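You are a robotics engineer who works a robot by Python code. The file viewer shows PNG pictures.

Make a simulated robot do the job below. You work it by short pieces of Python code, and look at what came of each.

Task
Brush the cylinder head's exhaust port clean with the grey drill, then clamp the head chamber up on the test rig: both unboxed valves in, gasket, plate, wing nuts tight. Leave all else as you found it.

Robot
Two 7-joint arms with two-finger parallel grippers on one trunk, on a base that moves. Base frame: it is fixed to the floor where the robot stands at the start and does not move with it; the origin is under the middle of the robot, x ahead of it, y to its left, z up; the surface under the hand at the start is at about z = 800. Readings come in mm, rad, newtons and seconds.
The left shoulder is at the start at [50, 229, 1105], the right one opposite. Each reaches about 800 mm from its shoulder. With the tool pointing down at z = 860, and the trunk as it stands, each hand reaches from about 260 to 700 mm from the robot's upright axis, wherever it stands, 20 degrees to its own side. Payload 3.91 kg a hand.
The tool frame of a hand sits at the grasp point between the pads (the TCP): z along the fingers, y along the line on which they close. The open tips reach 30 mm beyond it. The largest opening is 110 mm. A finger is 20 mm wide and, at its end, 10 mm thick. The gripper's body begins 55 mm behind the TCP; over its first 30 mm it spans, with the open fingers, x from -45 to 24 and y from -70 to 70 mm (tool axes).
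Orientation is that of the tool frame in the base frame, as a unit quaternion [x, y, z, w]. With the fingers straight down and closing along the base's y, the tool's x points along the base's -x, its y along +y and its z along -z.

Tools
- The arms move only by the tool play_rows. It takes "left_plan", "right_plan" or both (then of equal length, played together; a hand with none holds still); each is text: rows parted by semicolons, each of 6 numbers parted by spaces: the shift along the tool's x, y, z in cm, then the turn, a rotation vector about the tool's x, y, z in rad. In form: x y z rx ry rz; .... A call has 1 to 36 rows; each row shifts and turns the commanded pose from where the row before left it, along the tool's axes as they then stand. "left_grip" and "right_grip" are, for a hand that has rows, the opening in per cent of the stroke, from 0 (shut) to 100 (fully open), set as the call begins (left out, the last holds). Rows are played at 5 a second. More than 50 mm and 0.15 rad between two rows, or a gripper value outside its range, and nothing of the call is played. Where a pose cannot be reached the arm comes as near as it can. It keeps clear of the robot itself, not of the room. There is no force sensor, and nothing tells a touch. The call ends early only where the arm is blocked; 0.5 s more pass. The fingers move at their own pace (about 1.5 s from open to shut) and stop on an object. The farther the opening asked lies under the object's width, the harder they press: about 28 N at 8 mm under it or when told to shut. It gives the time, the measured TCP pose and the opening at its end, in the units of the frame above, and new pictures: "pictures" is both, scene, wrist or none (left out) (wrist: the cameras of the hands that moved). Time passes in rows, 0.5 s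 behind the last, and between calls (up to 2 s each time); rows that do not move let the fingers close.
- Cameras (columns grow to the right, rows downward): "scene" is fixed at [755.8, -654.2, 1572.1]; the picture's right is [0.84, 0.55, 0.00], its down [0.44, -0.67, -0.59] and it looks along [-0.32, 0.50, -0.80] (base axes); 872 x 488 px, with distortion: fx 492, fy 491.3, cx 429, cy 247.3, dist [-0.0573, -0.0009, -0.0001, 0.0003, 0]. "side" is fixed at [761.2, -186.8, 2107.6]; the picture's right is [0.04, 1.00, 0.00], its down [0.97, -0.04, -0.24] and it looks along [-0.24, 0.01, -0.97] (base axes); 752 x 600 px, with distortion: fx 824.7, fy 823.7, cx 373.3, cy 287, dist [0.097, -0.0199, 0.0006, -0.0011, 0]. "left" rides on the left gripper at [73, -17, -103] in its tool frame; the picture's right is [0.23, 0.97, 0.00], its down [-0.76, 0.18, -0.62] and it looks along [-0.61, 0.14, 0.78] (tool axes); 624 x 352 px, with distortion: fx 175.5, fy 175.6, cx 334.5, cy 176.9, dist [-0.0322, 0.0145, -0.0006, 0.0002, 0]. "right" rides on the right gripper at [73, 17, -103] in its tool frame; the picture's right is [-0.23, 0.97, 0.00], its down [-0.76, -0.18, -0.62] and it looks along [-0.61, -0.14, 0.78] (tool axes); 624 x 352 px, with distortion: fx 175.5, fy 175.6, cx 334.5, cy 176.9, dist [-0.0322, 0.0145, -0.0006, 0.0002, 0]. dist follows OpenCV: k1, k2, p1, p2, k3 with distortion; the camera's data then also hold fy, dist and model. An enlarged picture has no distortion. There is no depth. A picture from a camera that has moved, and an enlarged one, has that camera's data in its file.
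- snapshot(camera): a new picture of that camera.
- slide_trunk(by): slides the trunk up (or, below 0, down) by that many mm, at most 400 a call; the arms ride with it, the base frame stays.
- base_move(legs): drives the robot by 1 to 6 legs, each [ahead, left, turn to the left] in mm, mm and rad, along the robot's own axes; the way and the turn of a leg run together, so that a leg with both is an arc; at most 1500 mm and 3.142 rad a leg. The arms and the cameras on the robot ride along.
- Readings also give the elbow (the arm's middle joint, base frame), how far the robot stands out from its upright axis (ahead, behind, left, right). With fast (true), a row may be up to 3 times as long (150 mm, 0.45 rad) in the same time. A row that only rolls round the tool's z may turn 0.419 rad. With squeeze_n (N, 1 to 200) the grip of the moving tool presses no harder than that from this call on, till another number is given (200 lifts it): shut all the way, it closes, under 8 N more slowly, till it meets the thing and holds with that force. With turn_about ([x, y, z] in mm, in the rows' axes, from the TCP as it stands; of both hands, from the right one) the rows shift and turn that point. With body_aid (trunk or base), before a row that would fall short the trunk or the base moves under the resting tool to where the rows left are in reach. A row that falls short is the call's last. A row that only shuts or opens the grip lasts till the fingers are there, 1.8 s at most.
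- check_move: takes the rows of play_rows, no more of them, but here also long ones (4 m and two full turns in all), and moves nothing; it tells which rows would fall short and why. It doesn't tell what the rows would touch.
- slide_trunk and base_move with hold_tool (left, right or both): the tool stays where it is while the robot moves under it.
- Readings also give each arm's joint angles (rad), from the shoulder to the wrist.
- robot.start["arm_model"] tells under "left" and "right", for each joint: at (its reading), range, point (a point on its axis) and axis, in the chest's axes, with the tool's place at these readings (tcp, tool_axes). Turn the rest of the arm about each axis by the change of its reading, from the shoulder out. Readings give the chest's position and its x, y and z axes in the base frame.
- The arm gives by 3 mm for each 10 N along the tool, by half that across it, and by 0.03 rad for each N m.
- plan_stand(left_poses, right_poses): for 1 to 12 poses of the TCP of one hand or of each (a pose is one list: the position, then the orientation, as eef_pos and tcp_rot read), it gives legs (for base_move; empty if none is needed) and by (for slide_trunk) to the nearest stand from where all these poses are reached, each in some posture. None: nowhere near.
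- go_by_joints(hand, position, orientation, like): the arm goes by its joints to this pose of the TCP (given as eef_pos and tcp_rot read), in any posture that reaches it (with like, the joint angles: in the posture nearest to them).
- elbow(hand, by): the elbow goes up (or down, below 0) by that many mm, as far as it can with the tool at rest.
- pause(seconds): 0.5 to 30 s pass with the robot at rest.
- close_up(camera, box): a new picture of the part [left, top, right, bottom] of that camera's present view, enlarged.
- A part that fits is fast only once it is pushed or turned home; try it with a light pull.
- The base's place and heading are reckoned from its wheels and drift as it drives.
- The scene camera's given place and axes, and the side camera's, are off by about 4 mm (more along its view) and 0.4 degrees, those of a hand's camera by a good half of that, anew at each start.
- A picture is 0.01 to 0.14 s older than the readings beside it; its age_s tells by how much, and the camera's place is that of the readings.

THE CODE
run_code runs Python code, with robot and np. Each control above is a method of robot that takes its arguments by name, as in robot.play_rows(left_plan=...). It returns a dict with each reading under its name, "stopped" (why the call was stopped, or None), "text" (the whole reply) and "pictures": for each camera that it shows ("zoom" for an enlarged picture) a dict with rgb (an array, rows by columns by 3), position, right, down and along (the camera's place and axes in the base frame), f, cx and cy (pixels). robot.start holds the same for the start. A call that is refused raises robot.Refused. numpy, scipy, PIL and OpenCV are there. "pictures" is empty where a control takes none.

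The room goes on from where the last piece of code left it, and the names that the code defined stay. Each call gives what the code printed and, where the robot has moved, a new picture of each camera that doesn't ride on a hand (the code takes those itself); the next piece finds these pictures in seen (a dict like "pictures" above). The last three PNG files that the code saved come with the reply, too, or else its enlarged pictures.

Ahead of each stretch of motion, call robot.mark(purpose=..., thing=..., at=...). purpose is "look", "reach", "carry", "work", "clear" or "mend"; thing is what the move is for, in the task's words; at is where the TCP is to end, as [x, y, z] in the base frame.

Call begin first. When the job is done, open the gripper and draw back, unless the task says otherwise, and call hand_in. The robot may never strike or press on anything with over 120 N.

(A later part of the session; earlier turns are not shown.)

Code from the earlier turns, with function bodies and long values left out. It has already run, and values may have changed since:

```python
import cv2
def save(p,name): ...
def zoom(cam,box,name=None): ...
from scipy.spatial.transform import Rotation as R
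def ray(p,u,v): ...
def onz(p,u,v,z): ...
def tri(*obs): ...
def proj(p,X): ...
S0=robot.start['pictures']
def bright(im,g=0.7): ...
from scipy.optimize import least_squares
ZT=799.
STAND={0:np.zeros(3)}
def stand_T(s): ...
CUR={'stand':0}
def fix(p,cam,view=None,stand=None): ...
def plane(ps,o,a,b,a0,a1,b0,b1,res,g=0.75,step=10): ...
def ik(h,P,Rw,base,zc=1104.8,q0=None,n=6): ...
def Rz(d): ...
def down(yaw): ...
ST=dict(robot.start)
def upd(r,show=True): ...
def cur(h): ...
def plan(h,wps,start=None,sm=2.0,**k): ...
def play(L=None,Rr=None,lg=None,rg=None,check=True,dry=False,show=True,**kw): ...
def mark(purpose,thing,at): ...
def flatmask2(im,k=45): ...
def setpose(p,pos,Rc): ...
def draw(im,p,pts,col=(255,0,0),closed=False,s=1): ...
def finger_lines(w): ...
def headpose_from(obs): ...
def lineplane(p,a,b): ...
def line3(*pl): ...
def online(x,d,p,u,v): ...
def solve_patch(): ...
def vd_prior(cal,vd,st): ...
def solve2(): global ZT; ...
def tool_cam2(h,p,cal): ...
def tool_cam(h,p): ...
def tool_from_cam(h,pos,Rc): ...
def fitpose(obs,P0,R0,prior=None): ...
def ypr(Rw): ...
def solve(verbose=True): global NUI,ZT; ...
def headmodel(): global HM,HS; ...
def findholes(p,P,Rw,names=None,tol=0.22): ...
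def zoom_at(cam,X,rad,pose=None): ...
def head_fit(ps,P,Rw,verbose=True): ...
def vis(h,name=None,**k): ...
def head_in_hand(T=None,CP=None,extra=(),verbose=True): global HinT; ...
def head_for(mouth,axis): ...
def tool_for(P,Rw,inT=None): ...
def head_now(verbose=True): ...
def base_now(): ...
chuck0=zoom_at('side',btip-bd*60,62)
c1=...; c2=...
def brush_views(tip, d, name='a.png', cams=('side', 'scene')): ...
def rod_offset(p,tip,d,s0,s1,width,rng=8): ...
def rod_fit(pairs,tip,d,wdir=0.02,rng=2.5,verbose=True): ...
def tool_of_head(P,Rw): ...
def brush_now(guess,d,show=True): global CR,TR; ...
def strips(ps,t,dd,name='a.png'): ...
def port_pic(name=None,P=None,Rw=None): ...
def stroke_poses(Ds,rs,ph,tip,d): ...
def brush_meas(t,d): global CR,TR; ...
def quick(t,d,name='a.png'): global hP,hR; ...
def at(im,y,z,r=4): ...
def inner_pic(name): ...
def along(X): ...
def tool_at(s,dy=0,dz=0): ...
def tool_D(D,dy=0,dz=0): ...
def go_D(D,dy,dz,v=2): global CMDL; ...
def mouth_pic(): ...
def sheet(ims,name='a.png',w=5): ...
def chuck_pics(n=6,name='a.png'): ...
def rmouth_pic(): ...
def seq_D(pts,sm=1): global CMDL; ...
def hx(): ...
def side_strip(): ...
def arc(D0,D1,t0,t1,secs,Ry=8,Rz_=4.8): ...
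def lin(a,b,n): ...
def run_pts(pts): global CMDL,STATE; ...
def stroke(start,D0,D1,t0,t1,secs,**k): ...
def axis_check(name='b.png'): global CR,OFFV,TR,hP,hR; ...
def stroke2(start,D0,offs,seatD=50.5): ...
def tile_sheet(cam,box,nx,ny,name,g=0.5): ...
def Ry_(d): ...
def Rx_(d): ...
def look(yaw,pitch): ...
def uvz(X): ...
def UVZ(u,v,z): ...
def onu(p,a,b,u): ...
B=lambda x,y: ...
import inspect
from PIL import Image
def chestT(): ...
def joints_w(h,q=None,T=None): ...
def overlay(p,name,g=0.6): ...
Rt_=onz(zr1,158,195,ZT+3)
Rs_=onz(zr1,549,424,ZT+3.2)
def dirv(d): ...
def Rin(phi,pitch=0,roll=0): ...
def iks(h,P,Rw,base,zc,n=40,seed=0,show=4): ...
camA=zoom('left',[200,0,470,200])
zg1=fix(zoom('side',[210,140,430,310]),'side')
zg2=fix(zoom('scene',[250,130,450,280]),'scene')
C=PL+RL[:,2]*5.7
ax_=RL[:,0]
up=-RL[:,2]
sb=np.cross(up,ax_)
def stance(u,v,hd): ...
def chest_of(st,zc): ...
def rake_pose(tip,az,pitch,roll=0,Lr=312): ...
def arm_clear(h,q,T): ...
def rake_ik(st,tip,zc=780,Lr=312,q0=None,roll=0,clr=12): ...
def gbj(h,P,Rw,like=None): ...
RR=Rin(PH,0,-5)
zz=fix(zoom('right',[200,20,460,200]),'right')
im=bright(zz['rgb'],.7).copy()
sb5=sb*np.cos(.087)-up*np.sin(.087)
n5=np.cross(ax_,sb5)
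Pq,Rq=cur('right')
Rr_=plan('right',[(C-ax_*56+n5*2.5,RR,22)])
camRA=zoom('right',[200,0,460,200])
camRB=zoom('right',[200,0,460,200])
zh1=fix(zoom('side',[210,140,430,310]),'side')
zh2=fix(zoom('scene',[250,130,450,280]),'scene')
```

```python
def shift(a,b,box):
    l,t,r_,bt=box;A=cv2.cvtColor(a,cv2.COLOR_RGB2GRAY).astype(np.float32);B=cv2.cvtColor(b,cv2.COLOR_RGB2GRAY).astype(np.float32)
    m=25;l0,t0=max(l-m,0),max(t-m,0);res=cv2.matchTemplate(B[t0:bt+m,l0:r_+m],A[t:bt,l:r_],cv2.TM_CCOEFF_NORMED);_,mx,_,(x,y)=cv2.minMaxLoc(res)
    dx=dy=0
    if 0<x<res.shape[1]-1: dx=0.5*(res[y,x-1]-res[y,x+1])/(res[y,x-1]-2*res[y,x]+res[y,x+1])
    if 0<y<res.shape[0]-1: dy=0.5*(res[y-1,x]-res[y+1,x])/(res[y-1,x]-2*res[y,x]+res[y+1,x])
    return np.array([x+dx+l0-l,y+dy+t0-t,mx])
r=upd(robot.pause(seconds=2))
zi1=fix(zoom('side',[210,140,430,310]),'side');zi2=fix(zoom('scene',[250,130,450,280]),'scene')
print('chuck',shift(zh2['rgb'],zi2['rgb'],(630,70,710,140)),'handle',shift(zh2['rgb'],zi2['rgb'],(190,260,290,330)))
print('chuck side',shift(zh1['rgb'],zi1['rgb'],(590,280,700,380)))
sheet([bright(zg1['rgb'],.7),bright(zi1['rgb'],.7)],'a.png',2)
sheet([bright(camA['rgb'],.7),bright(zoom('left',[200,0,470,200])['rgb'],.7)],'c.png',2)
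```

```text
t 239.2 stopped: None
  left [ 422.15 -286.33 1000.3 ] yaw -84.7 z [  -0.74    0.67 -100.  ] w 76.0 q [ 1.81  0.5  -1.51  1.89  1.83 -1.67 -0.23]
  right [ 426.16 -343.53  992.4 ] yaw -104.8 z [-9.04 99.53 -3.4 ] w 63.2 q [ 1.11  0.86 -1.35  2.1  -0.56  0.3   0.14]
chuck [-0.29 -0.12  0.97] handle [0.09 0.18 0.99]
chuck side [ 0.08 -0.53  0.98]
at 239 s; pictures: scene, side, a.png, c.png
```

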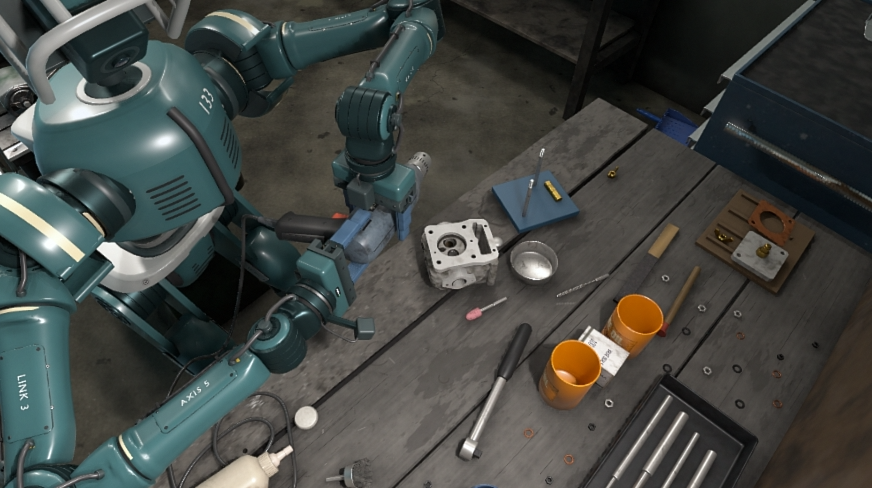

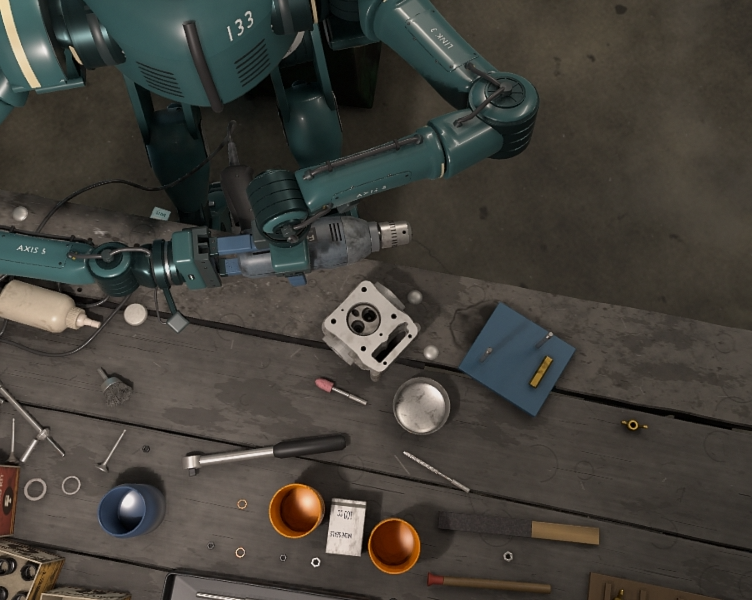

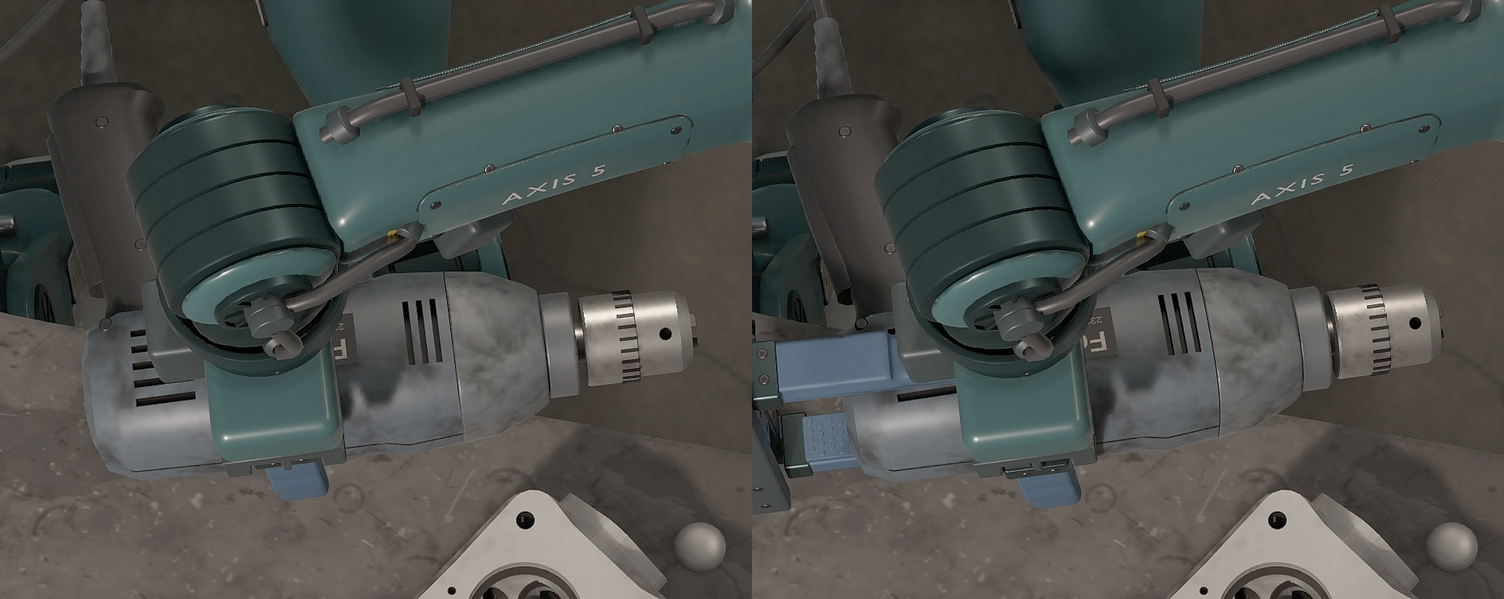

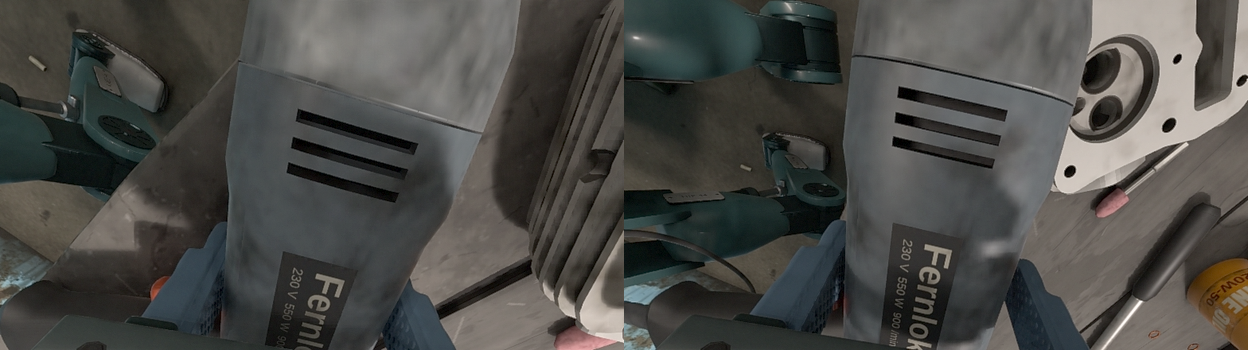

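```python
r=play(None,[np.array([0,0,0,0,0,a_]) for a_ in(0.06,0.10,0.10,0.06)],check=False,show=False)
camRC=zoom('right',[200,0,460,200])
r=play([np.zeros(6)]*3,lg=92,check=False)
camRD=zoom('right',[200,0,460,200]);sheet([bright(x['rgb'],.7) for x in(camRA,camRB,camRC,camRD)],'b.png',2)
zi1=fix(zoom('side',[210,140,430,310]),'side');zi2=fix(zoom('scene',[250,130,450,280]),'scene')
sheet([bright(zg1['rgb'],.7),bright(zi1['rgb'],.7)],'a.png',2)
```

```text
t 241.5 stopped: None
  left [ 421.95 -286.63  999.8 ] yaw -84.7 z [ -1.01   0.38 -99.99] w 92.2 q [ 1.81  0.5  -1.51  1.89  1.83 -1.67 -0.23]
  right [ 428.26 -342.53  992.3 ] yaw 104.2 z [-9.35 99.5  -3.52] w 63.2 q [ 1.16  0.86 -1.41  2.1  -0.44  0.29  0.35]
at 242 s; pictures: scene, side, b.png, a.png
```

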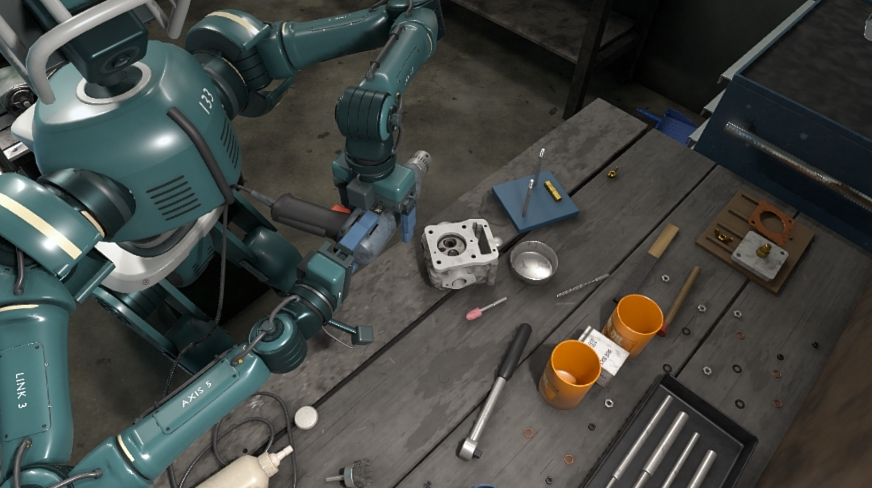

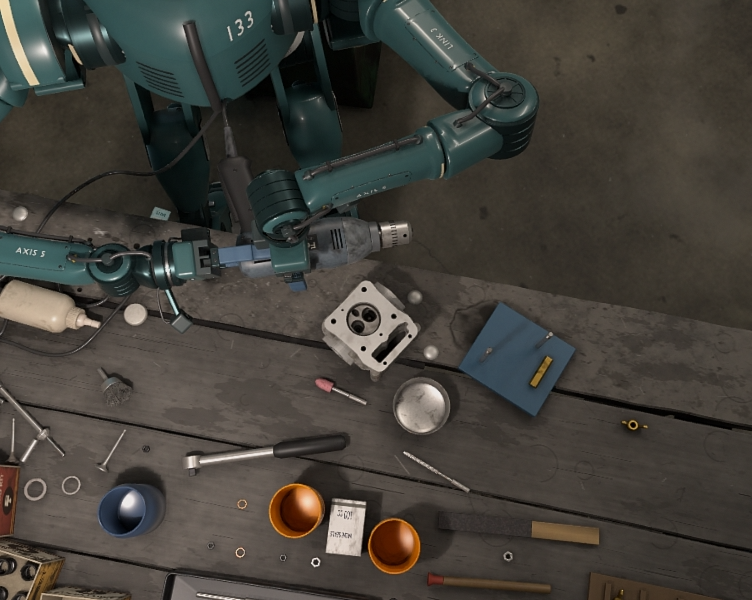

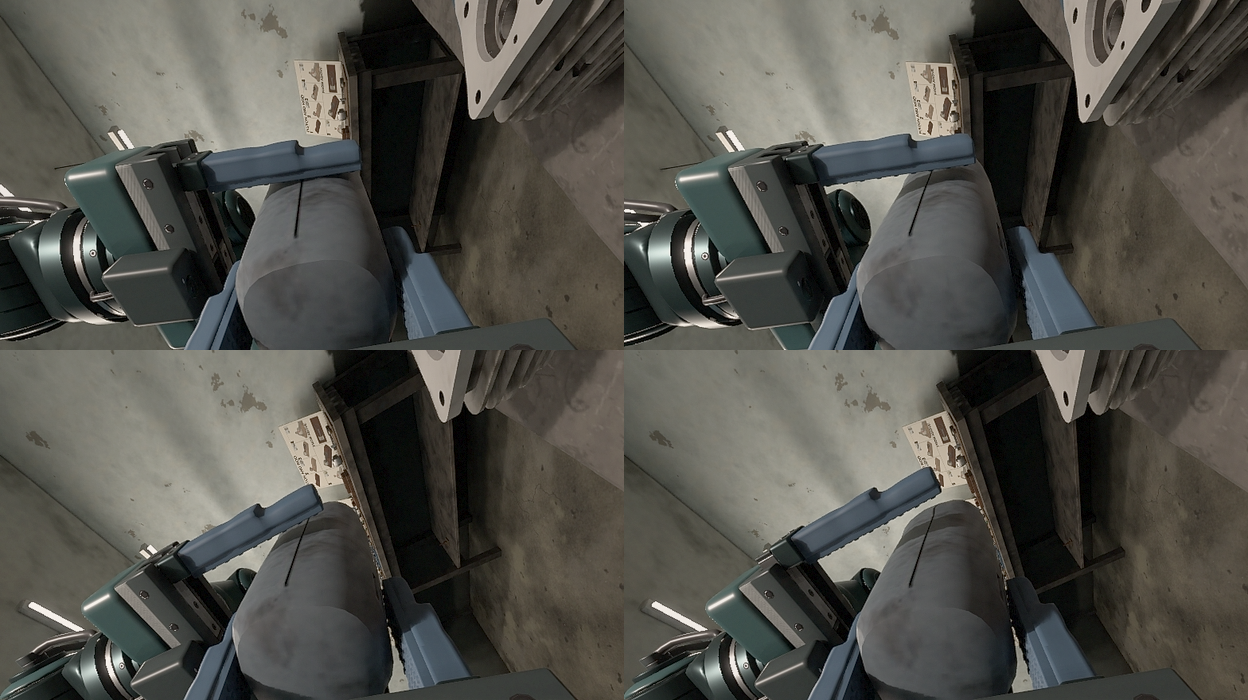

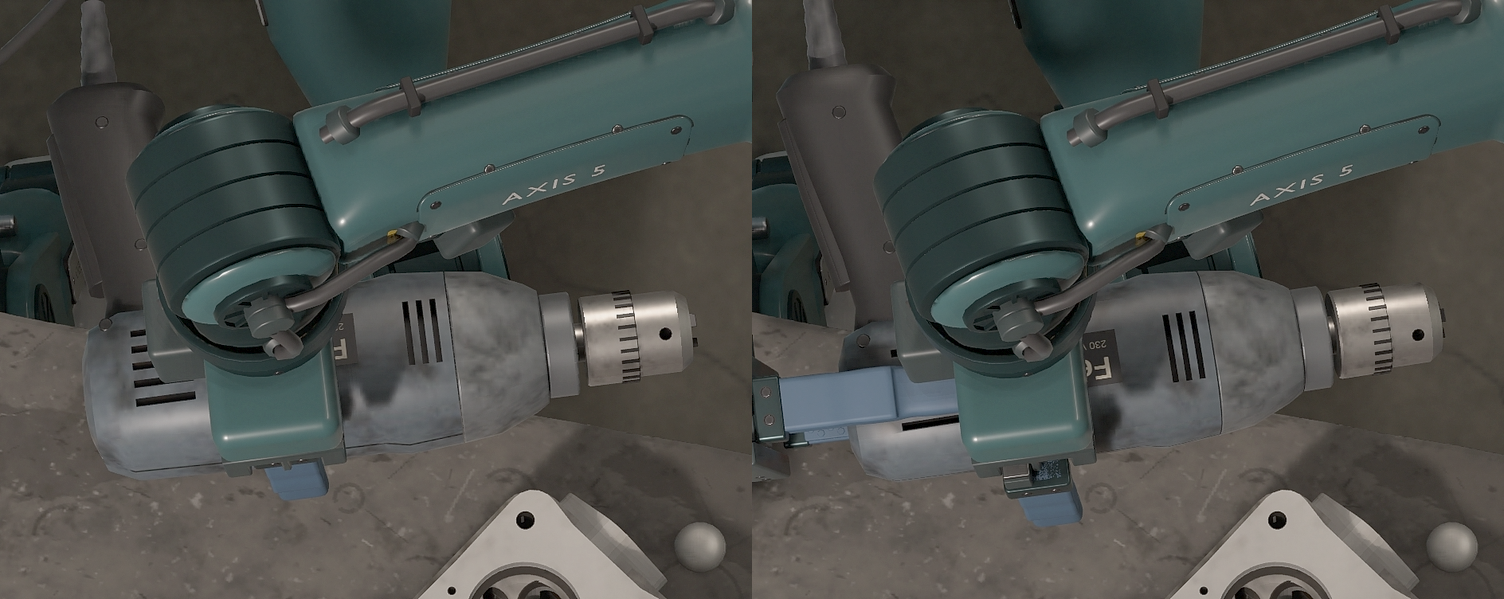

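```python
def legs_to(st,frm=None):
    b=frm or base_now()[0];d=Rz(-np.degrees(b[2]))[:2,:2]@(np.array(st[:2])-b[:2]);th=st[2]-b[2]
    if abs(th)>1e-4:
        V=np.array([[np.sin(th),-(1-np.cos(th))],[1-np.cos(th),np.sin(th)]])/th;d=np.linalg.solve(V,d)
    return [float(d[0]),float(d[1]),float(th)]
def base_w():
    c,A=chestT();return (c[0],c[1],np.arctan2(A[1,0],A[0,0]))
PLn,RLn=cur('left');PRn,RRn=cur('right')
mark('mend','grey drill, let go with the left hand',PLn+[0,60,85])
L=plan('left',[(PLn+[0,0,75],None,30),(PLn+[10,110,85],down(-45))])
Rr_=plan('right',[(PRn+[45,-235,0],None,28)],delay=2.5)
r=play(L,Rr_)
STB=stance(-280,-5,-5);print(STB,legs_to(STB,base_w()))
camRE=zoom('right',[200,0,460,200]);sheet([bright(x['rgb'],.7) for x in(camRD,camRE)],'b.png',2)
```

```text
t 244.8 stopped: None
  left [ 432.25 -176.83 1085.5 ] yaw -45.4 z [   0.37   -0.15 -100.  ] w 92.2 q [ 1.96  0.75 -1.49  1.8   1.94 -1.83  0.15]
  right [ 470.57 -575.73  984.  ] yaw 104.9 z [-8.96 99.52 -3.85] w 63.2 q [ 0.78  1.4  -1.03  1.89 -0.12  1.02  0.01]
(np.float64(123.54556359966743), np.float64(-74.21480932533397), np.float64(-0.31278172479970306)) [49.84840418961218, 351.40231150664414, -0.4763710969869024]
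at 245 s; pictures: scene, side, b.png
```

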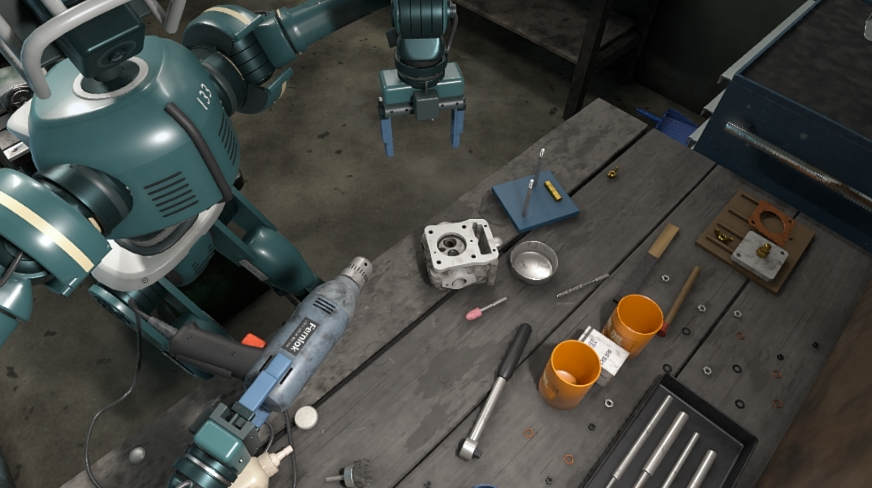

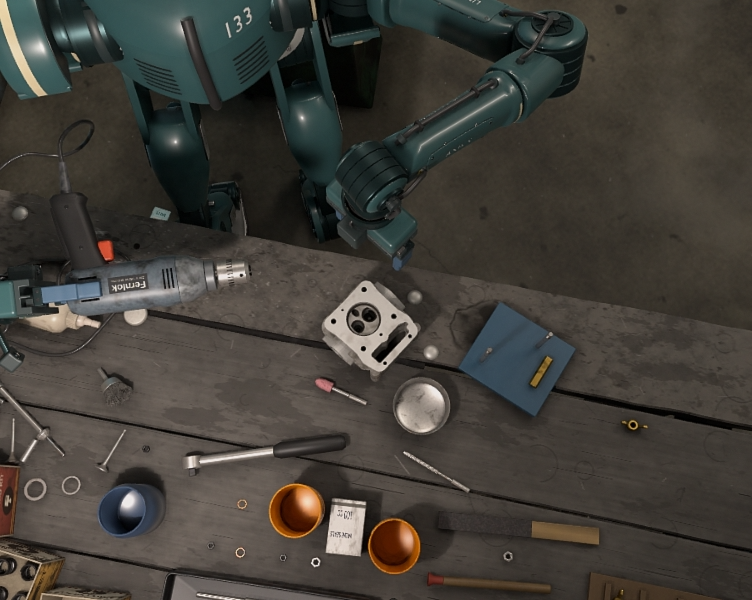

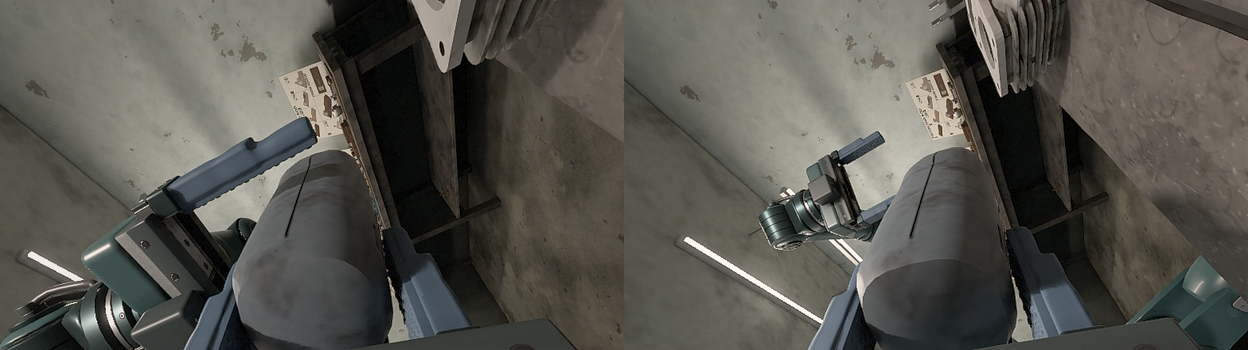

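```python
lg_=legs_to(STB,base_w())
mark('mend','reamer, as the rake\'s tip',(731,-92,830))
r=upd(robot.base_move(legs=[lg_]));print(r['robot x, y, heading'],r['text'][:300])
STAND[2]=STAND[1].copy();CUR['stand']=2
camRF=zoom('right',[200,0,460,200]);sheet([bright(x['rgb'],.7) for x in(camRE,camRF)],'b.png',2)
```

```text
t 248.5 stopped: None
  left [ 576.54  -43.12 1085.3 ] yaw -73.6 z [   0.04   -0.28 -100.  ] w 92.2 q [ 1.96  0.75 -1.49  1.8   1.94 -1.83  0.15]
  right [ 421.86 -414.53  983.9 ] yaw 77.0 z [38.86 92.06 -3.84] w 63.2 q [ 0.78  1.4  -1.04  1.89 -0.12  1.03  0.01]
[123.7, -75.3, -0.33] clock: 248.5
left_eef_pos: [576.2, -44.9, 1085.3]
left_tcp_rot: [0.599, 0.801, -0.001, 0.001]
left_gripper_width: 92.2
left_joint angles: [1.96, 0.752, -1.485, 1.801, 1.937, -1.834, 0.154]
left_elbow: [517.5, 238.7, 1190.4]
right_eef_pos: [421.5, -416.3, 983.9]
right_tcp_rot: [-0.687, 0.219, -0.063,
at 248 s; pictures: scene, side, b.png
```

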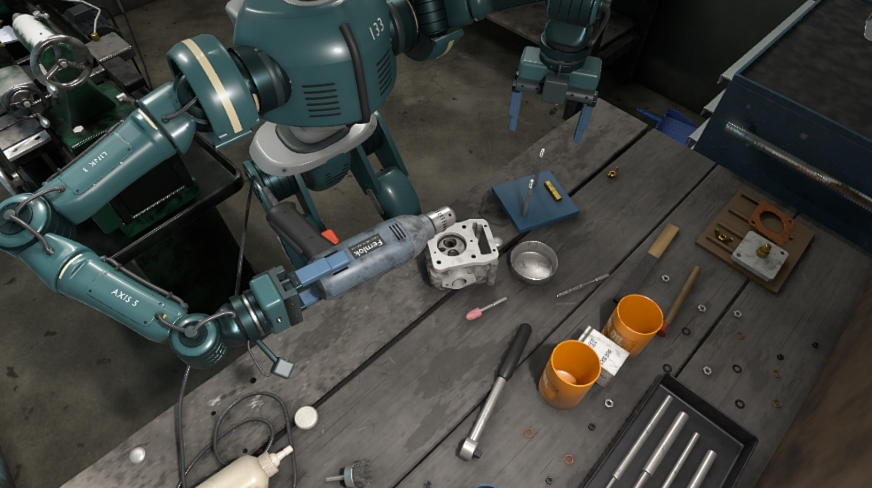

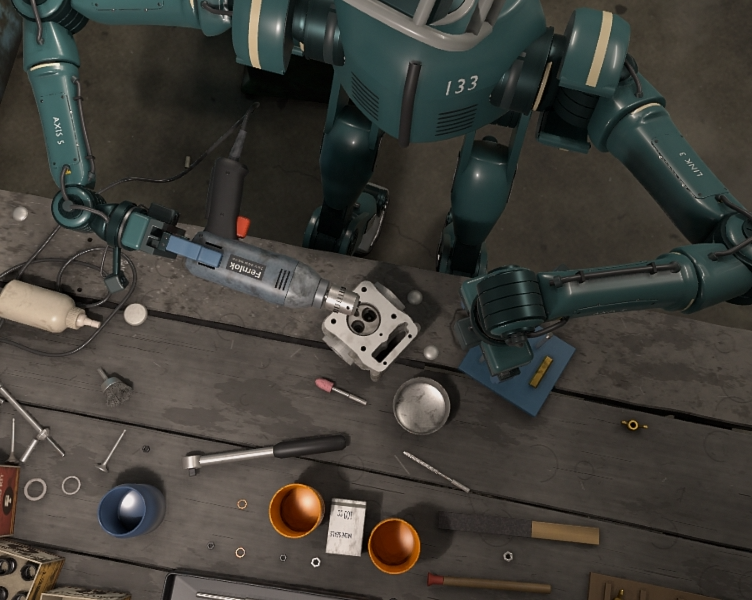

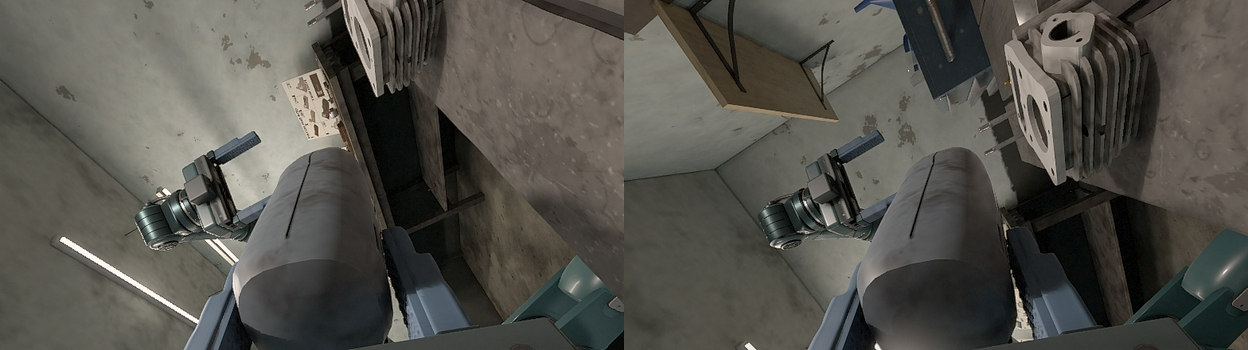

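```python
T,cp=vis('left')
def restand(h,T):
    Po,Ro=np.array(ST[h+'_eef_pos']),R.from_quat(ST[h+'_tcp_rot']).as_matrix()
    def f(s):
        Rs,t=stand_T(s);return np.r_[(Rs@Po+t-T[0])[:2],R.from_matrix(T[1]@(Rs@Ro).T).as_rotvec()[2]*300]
    s=least_squares(f,STAND[CUR['stand']],x_scale=[1,1,1e-3]).x;STAND[CUR['stand']]=s;print('stand',s*[1,1,1000],'base',base_w())
restand('left',T)
PRn,RRn=cur('right');CF=PRn+RRn[:,2]*224+[0,0,-12]
zz=zoom_at('left',CF,35,cp);save(zz,'a.png')
```

```text
left inliers 135 of 148 med 0.15 dpos [-2.13  5.61 -0.39] drot mrad [ 0.28 -1.33  9.18]
 tool by vision [ 574.38  -39.19 1085.27] reading [ 576.54  -43.12 1085.3 ] z [   0.19   -0.44 -100.  ]
stand [-0.93  5.49  8.51] base (np.float64(123.67070008549928), np.float64(-75.72388015196076), np.float64(-0.3193163925715374))
at 248 s; pictures: a.png
```

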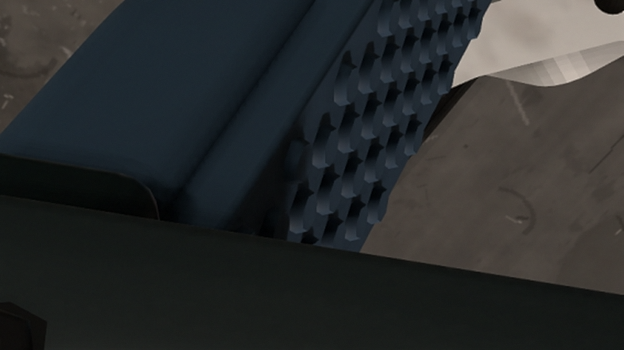

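```python
pS=fix(S0['side'],'side');pC=fix(S0['scene'],'scene')
c_=tri((pS,394.5,546),(pC,639,315));print('cup',c_,np.linalg.norm(onz(pS,420.5,546,c_[0][2])-c_[0]))
c_=tri((pS,421.5,406),(pC,534,259));print('tin',c_,np.linalg.norm(onz(pS,450,406,c_[0][2])-c_[0]))
RD_=(Rs_-Rt_)/np.linalg.norm(Rs_-Rt_);YR=np.degrees(np.arctan2(RD_[1],RD_[0]))-180
GR=Rs_-RD_*46;GR[2]=ZT+30+0.6;print(GR,YR)
base,zc=base_now();print(ik('left',GR,down(YR),base,zc,np.array(ST['left_joint angles'])))
mark('mend',"reamer, as the rake's tip",GR)
L=plan('left',[(GR+[-30,0,130],down(YR)),(GR+[0,0,35],None,25)])
r=play(L,lg=24)
T,cp=vis('left')
zz=zoom_at('left',(Rs_+Rt_)/2,70,cp);save(zz,'a.png')
```

```text
cup (array([ 830.96, -163.06,  893.92]), [0.2, 0.2]) 36.18359752725773
tin (array([ 633.36, -111.24,  832.36]), [0.63, 0.63]) 43.71227964600775
[736.88 -83.17 829.59] -122.3031455015608
(array([ 1.44,  0.48, -1.59,  1.12,  1.5 , -1.45, -1.16]), 0.0002906702329355258, array([ 553.16,  151.5 , 1058.69]))
t 251.5 stopped: None
  left [736.77 -84.31 864.2 ] yaw -122.3 z [   0.    0. -100.] w 23.6 q [ 1.5   0.46 -1.63  1.11  1.56 -1.47 -1.16]
  right [ 421.84 -411.9   980.1 ] yaw 87.1 z [38.01 92.2  -7.35] w 63.2 q [ 0.78  1.4  -1.05  1.89 -0.16  1.02  0.  ]
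left inliers 15 of 17 med 0.25 dpos [ 1.74  3.21 -0.11] drot mrad [-3.78 -1.39  1.09]
 tool by vision [737.65 -83.08 864.07] reading [736.77 -84.31 864.2 ] z [  -0.16   -0.63 -100.  ]
at 251 s; pictures: scene, side, a.png
```

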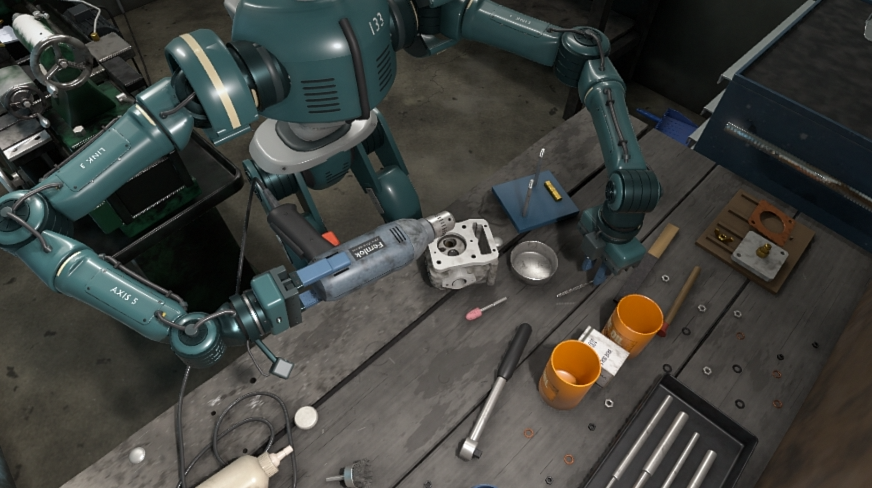

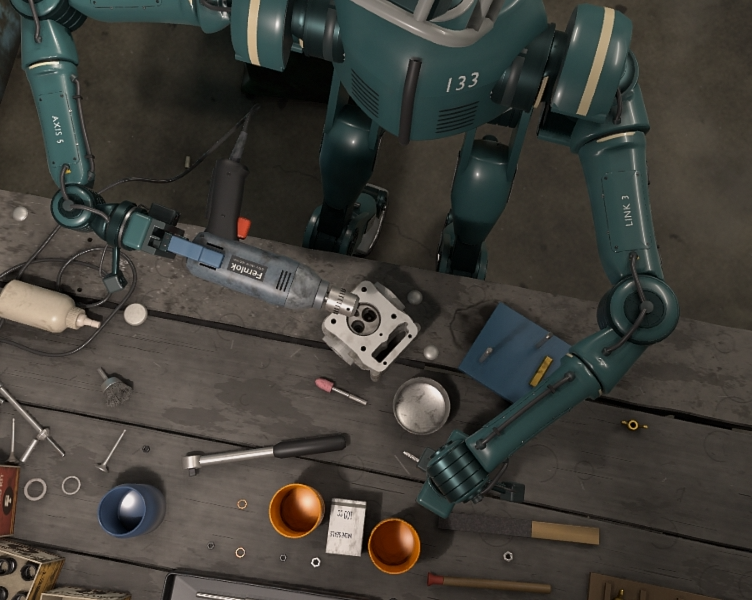

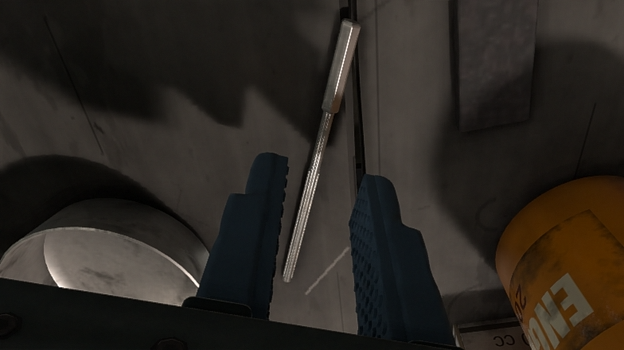

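```python
def vmove(h,T,P,Rw=None,v=25,**k):
    # rows that take the tool from its pose by vision T to the pose P,Rw
    return plan(h,[(P,Rw,v)],start=T,**k)
r=play(vmove('left',T,GR,None,14),lg=16,show=False)
r=play([np.zeros(6)],lg=0,check=False)
T,cp=vis('left');GRT=T
za=zoom_at('left',(Rs_*2+Rt_)/3,50,cp)
r=play(plan('left',[(cur('left')[0]+[0,0,30],None,15)]))
zb=zoom('left',[280,0,440,130]);sheet([bright(za['rgb'],.6),bright(zb['rgb'],.6)],'a.png',2)
```

```text
t 253.5 stopped: None
  left [735.46 -83.12 830.5 ] yaw -122.3 z [  -0.27    0.08 -100.  ] w 3.8 q [ 1.45  0.45 -1.63  1.09  1.53 -1.42 -1.17]
  right [ 421.84 -411.9   980.1 ] yaw 87.1 z [38.01 92.2  -7.35] w 63.2 q [ 0.78  1.4  -1.05  1.89 -0.16  1.02  0.  ]
left inliers 14 of 16 med 0.20 dpos [0.48 2.2  0.56] drot mrad [-0.38 -1.22  0.01]
 tool by vision [736.45 -82.65 830.83] reading [735.46 -83.12 830.5 ] z [  -0.23   -0.03 -100.  ]
t 254.7 stopped: None
  left [736.75 -82.51 860.  ] yaw -122.3 z [  -0.45   -0.02 -100.  ] w 3.8 q [ 1.5   0.46 -1.63  1.11  1.56 -1.46 -1.17]
  right [ 421.84 -412.    979.8 ] yaw 86.6 z [37.98 92.22 -7.26] w 63.2 q [ 0.77  1.39 -1.05  1.88 -0.16  1.02 -0.  ]
at 255 s; pictures: scene, side, a.png
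```

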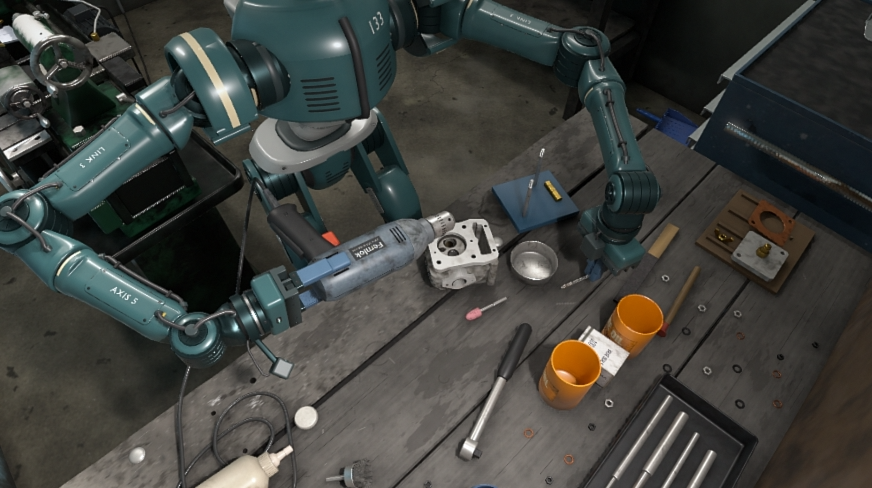

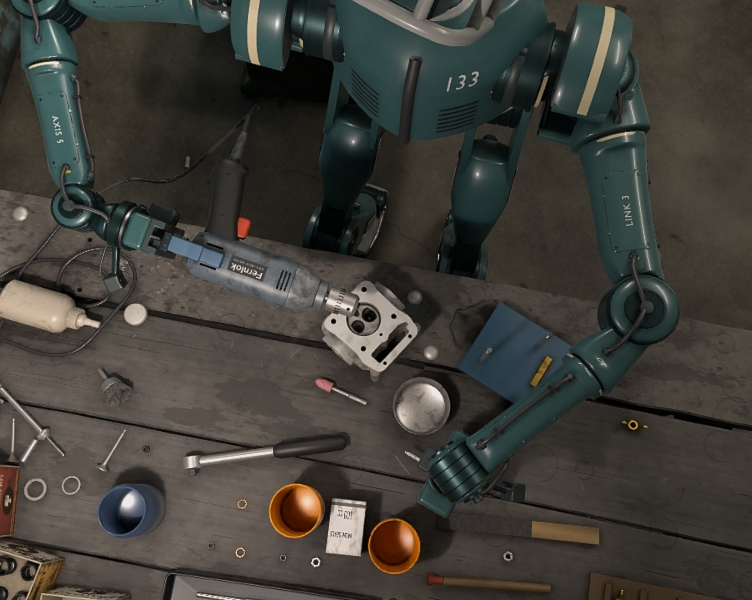

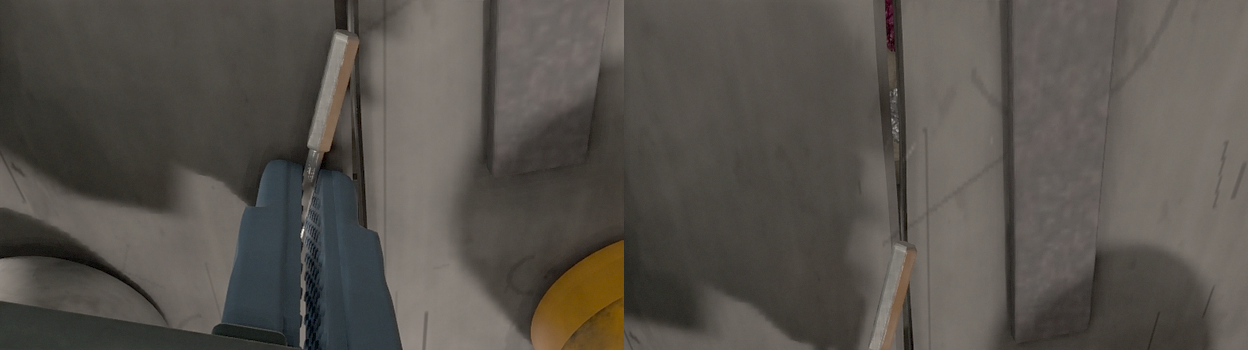

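```python
zk1=fix(zoom('side',[305,270,385,334]),'side');zk2=fix(zoom('scene',[400,190,490,250]),'scene')
Image.fromarray(cv2.resize(bright(zk1['rgb'],.7),None,fx=1.5,fy=1.5,interpolation=cv2.INTER_CUBIC)).save('a.png')
Image.fromarray(cv2.resize(bright(zk2['rgb'],.7),None,fx=1.5,fy=1.5,interpolation=cv2.INTER_CUBIC)).save('b.png')
zb=zoom('left',[290,55,394,114]);Image.fromarray(cv2.resize(bright(zb['rgb'],.7),None,fx=2,fy=2,interpolation=cv2.INTER_CUBIC)).save('c.png')
```

```text
at 255 s; pictures: a.png, b.png, c.png
```

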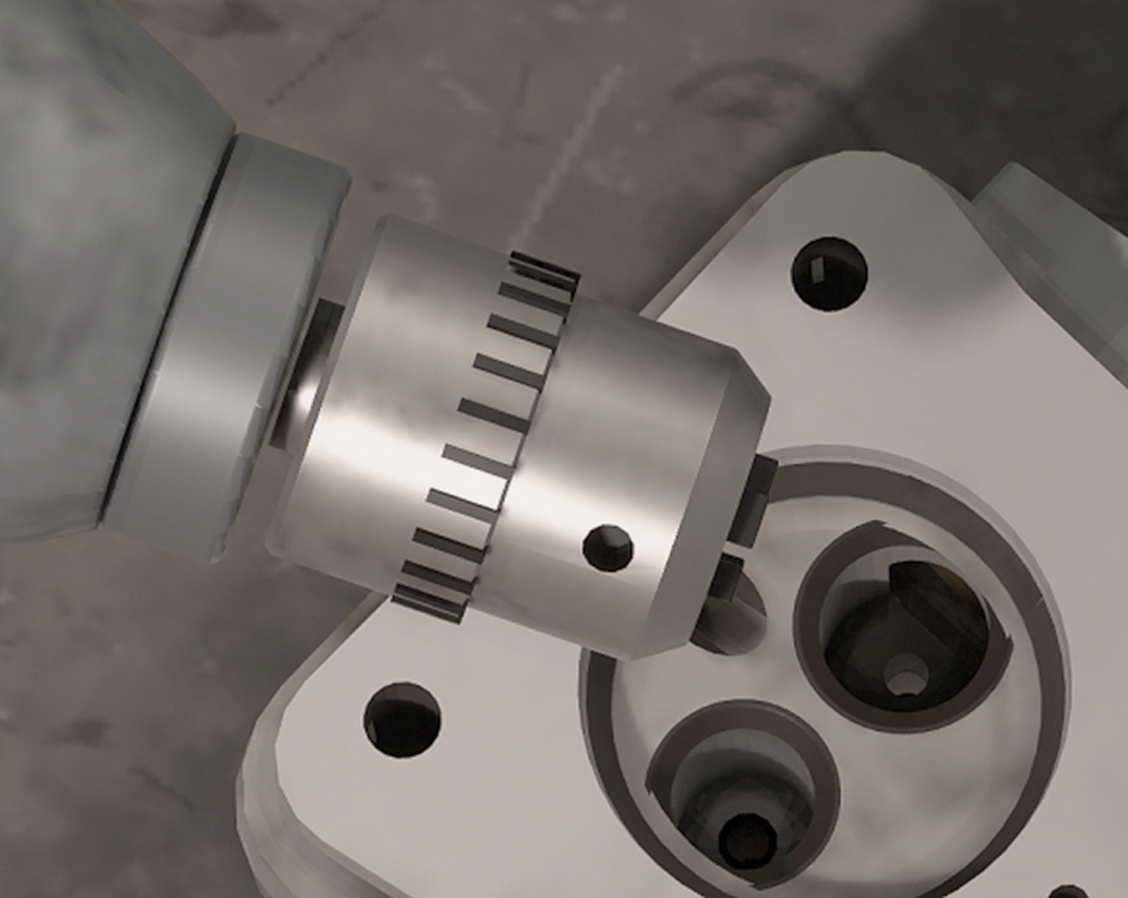

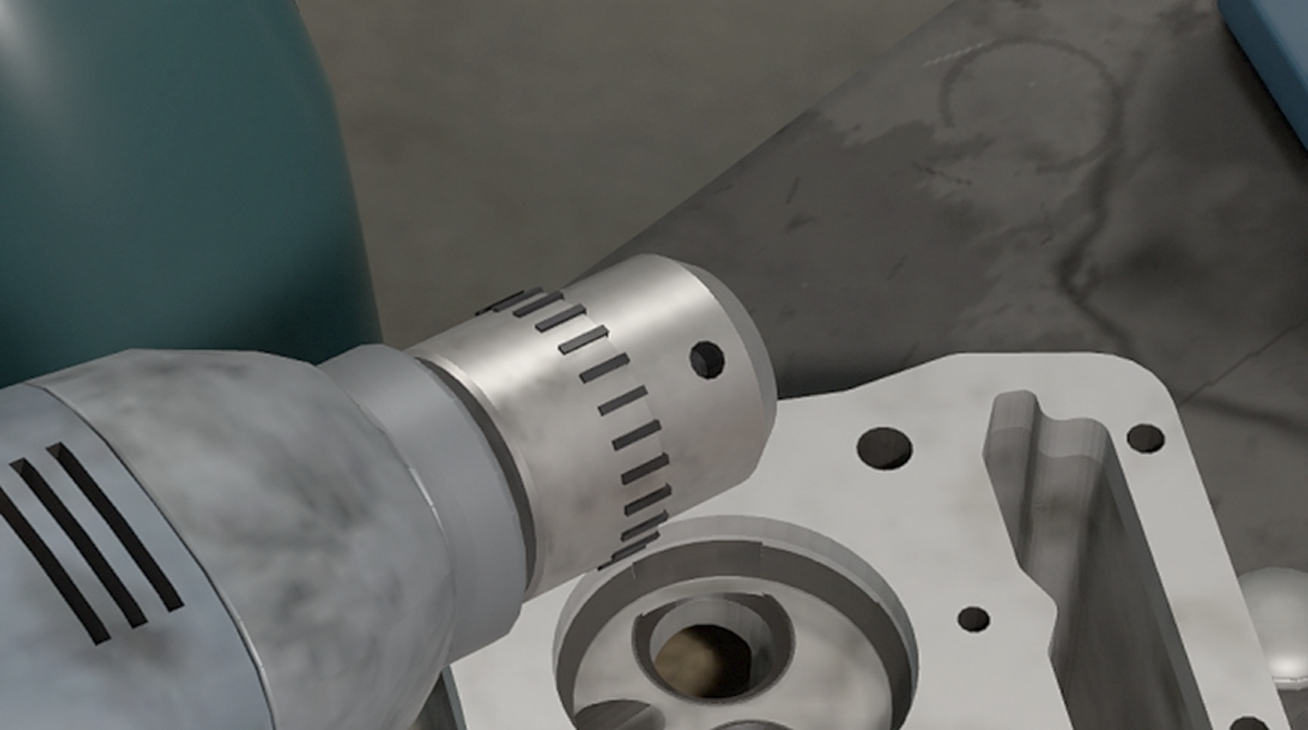

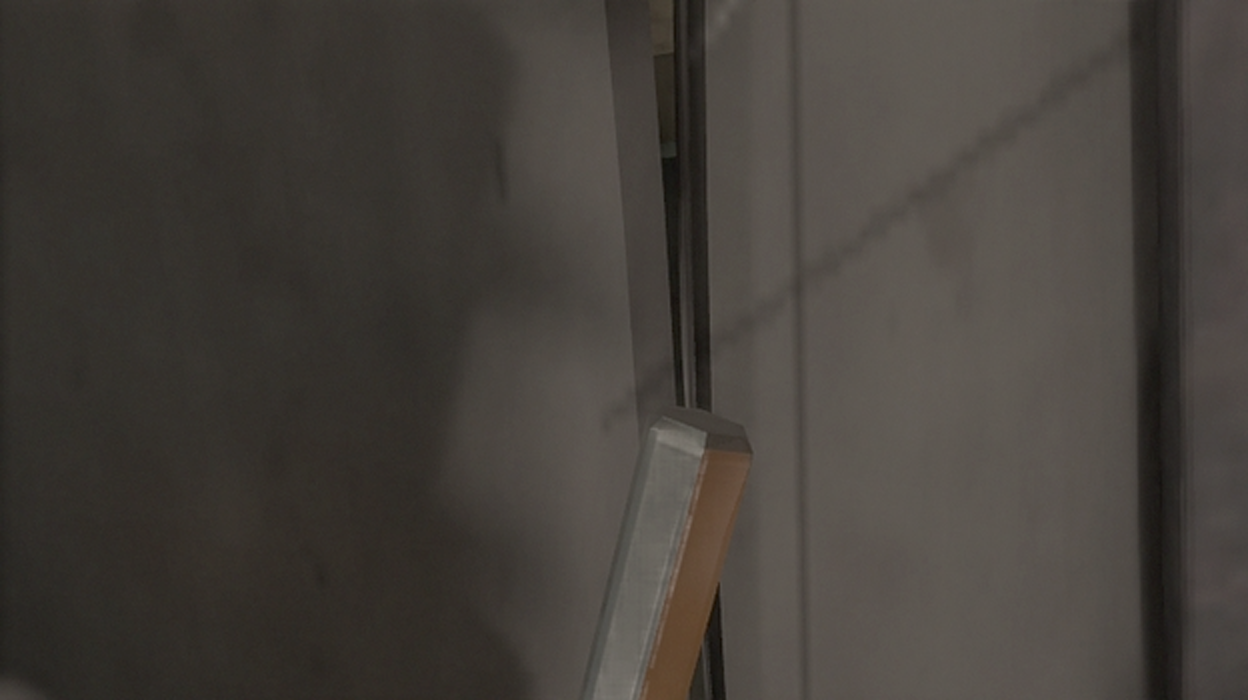

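```python
ims=[]
for x in(chuck0,c1,c2):
    im=x['rgb'];H,W=im.shape[:2];print(H,W)
    cx,cy=int(W*0.405),int(H*0.57);ims.append(cv2.resize(bright(im[cy-75:cy+75,cx-80:cx+80],0.6),None,fx=3.5,fy=3.5,interpolation=cv2.INTER_CUBIC))
Image.fromarray(np.hstack(ims)).save('a.png')
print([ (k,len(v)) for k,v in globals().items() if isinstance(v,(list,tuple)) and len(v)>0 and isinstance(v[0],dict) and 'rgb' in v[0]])
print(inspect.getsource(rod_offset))
```

```text
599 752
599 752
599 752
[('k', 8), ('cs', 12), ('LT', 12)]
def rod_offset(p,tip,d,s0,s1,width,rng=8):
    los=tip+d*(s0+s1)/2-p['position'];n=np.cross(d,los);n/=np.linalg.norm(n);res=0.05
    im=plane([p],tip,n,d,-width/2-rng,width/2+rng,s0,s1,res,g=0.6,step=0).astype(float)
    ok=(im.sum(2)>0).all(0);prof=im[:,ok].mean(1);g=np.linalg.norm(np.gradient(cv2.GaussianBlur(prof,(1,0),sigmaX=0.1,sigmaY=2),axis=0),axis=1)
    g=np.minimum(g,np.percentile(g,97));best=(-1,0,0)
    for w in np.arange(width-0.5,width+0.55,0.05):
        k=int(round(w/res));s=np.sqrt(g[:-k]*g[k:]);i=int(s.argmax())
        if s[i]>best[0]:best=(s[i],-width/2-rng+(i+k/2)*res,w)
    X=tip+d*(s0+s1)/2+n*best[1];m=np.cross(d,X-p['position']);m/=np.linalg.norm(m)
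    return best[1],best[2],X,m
at 255 s; pictures: a.png
```

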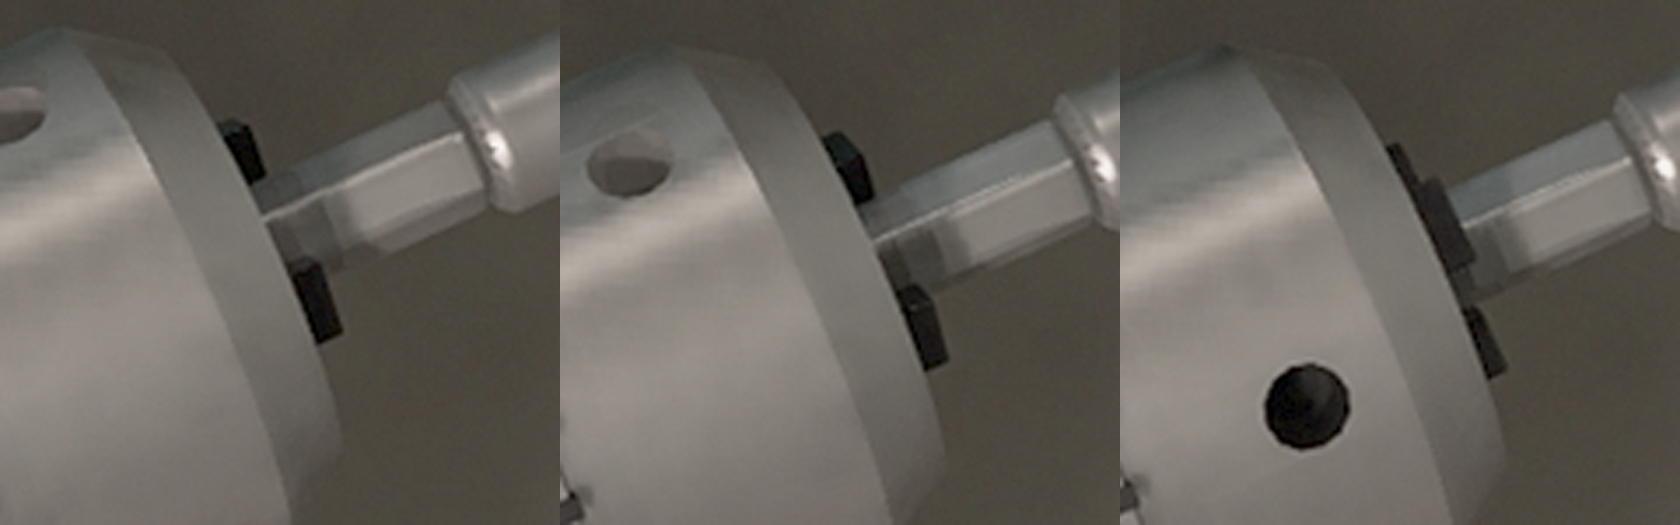

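```python
hole=tri((zk1,608/1.5,548/1.5),(zk2,707/1.5,360/1.5));print(hole)
pl1=lineplane(zk1,(327/1.5,388/1.5),(729/1.5,519/1.5))
pl2=lineplane(zk2,((440+560)/2/1.5,(338+580)/2/1.5),((645+755)/2/1.5,(256+470)/2/1.5))
x_,d_=line3(pl1,pl2);d_=d_*np.sign(d_[1]);o_,rr_=ray(zk1,729/1.5,519/1.5)
tt=np.linalg.lstsq(np.c_[d_,-rr_],o_-x_,rcond=None)[0];CF=x_+d_*tt[0];print(CF,d_)
def strips(ps,tip,d,s0=-70,s1=15,w=28,res=0.1,name='a.png',g=0.6):
    ims=[]
    for p in ps:
        n=np.cross(d,tip-p['position']);n/=np.linalg.norm(n);ims.append(plane([p],tip,n,d,-w,w,s0,s1,res,g=g,step=5))
    Image.fromarray(np.vstack(ims)).save(name)
CF,CD=rod_fit([(zk1,[(-21,-8,35),(-43,-36,37.5),(-60,-53,44.5)]),(zk2,[(-21,-8,35),(-43,-36,37.5),(-60,-53,44.5)])],CF,d_,wdir=0.1)
print(CF,CD,np.degrees(np.arctan2(CD[1],CD[0])),np.degrees(np.arcsin(CD[2])))
strips([zk1,zk2],CF,CD)
```

```text
(array([ 507.34, -215.2 ,  967.36]), [0.12, 0.12])
[ 501.22 -203.17  951.66] [ 0.32  0.93 -0.16]
  seg -14.5 off 0.95 w 35.20 [-0.92  0.35  0.2 ]
  seg -39.5 off 0.40 w 37.00 [-0.92  0.35  0.2 ]
  seg -56.5 off -0.52 w 44.85 [-0.92  0.35  0.2 ]
  seg -14.5 off 0.45 w 34.60 [-0.75  0.35  0.56]
  seg -39.5 off -0.15 w 37.00 [-0.75  0.35  0.56]
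  seg -56.5 off 1.00 w 44.00 [-0.75  0.35  0.56]
  resid [ 0.08 -0.22  0.13 -0.24  0.61 -0.37 -0.05 -0.1 ]
[ 499.01 -202.91  948.68] [ 0.26  0.93 -0.25] 74.31357436990213 -14.436863872636408
at 255 s; pictures: a.png
```

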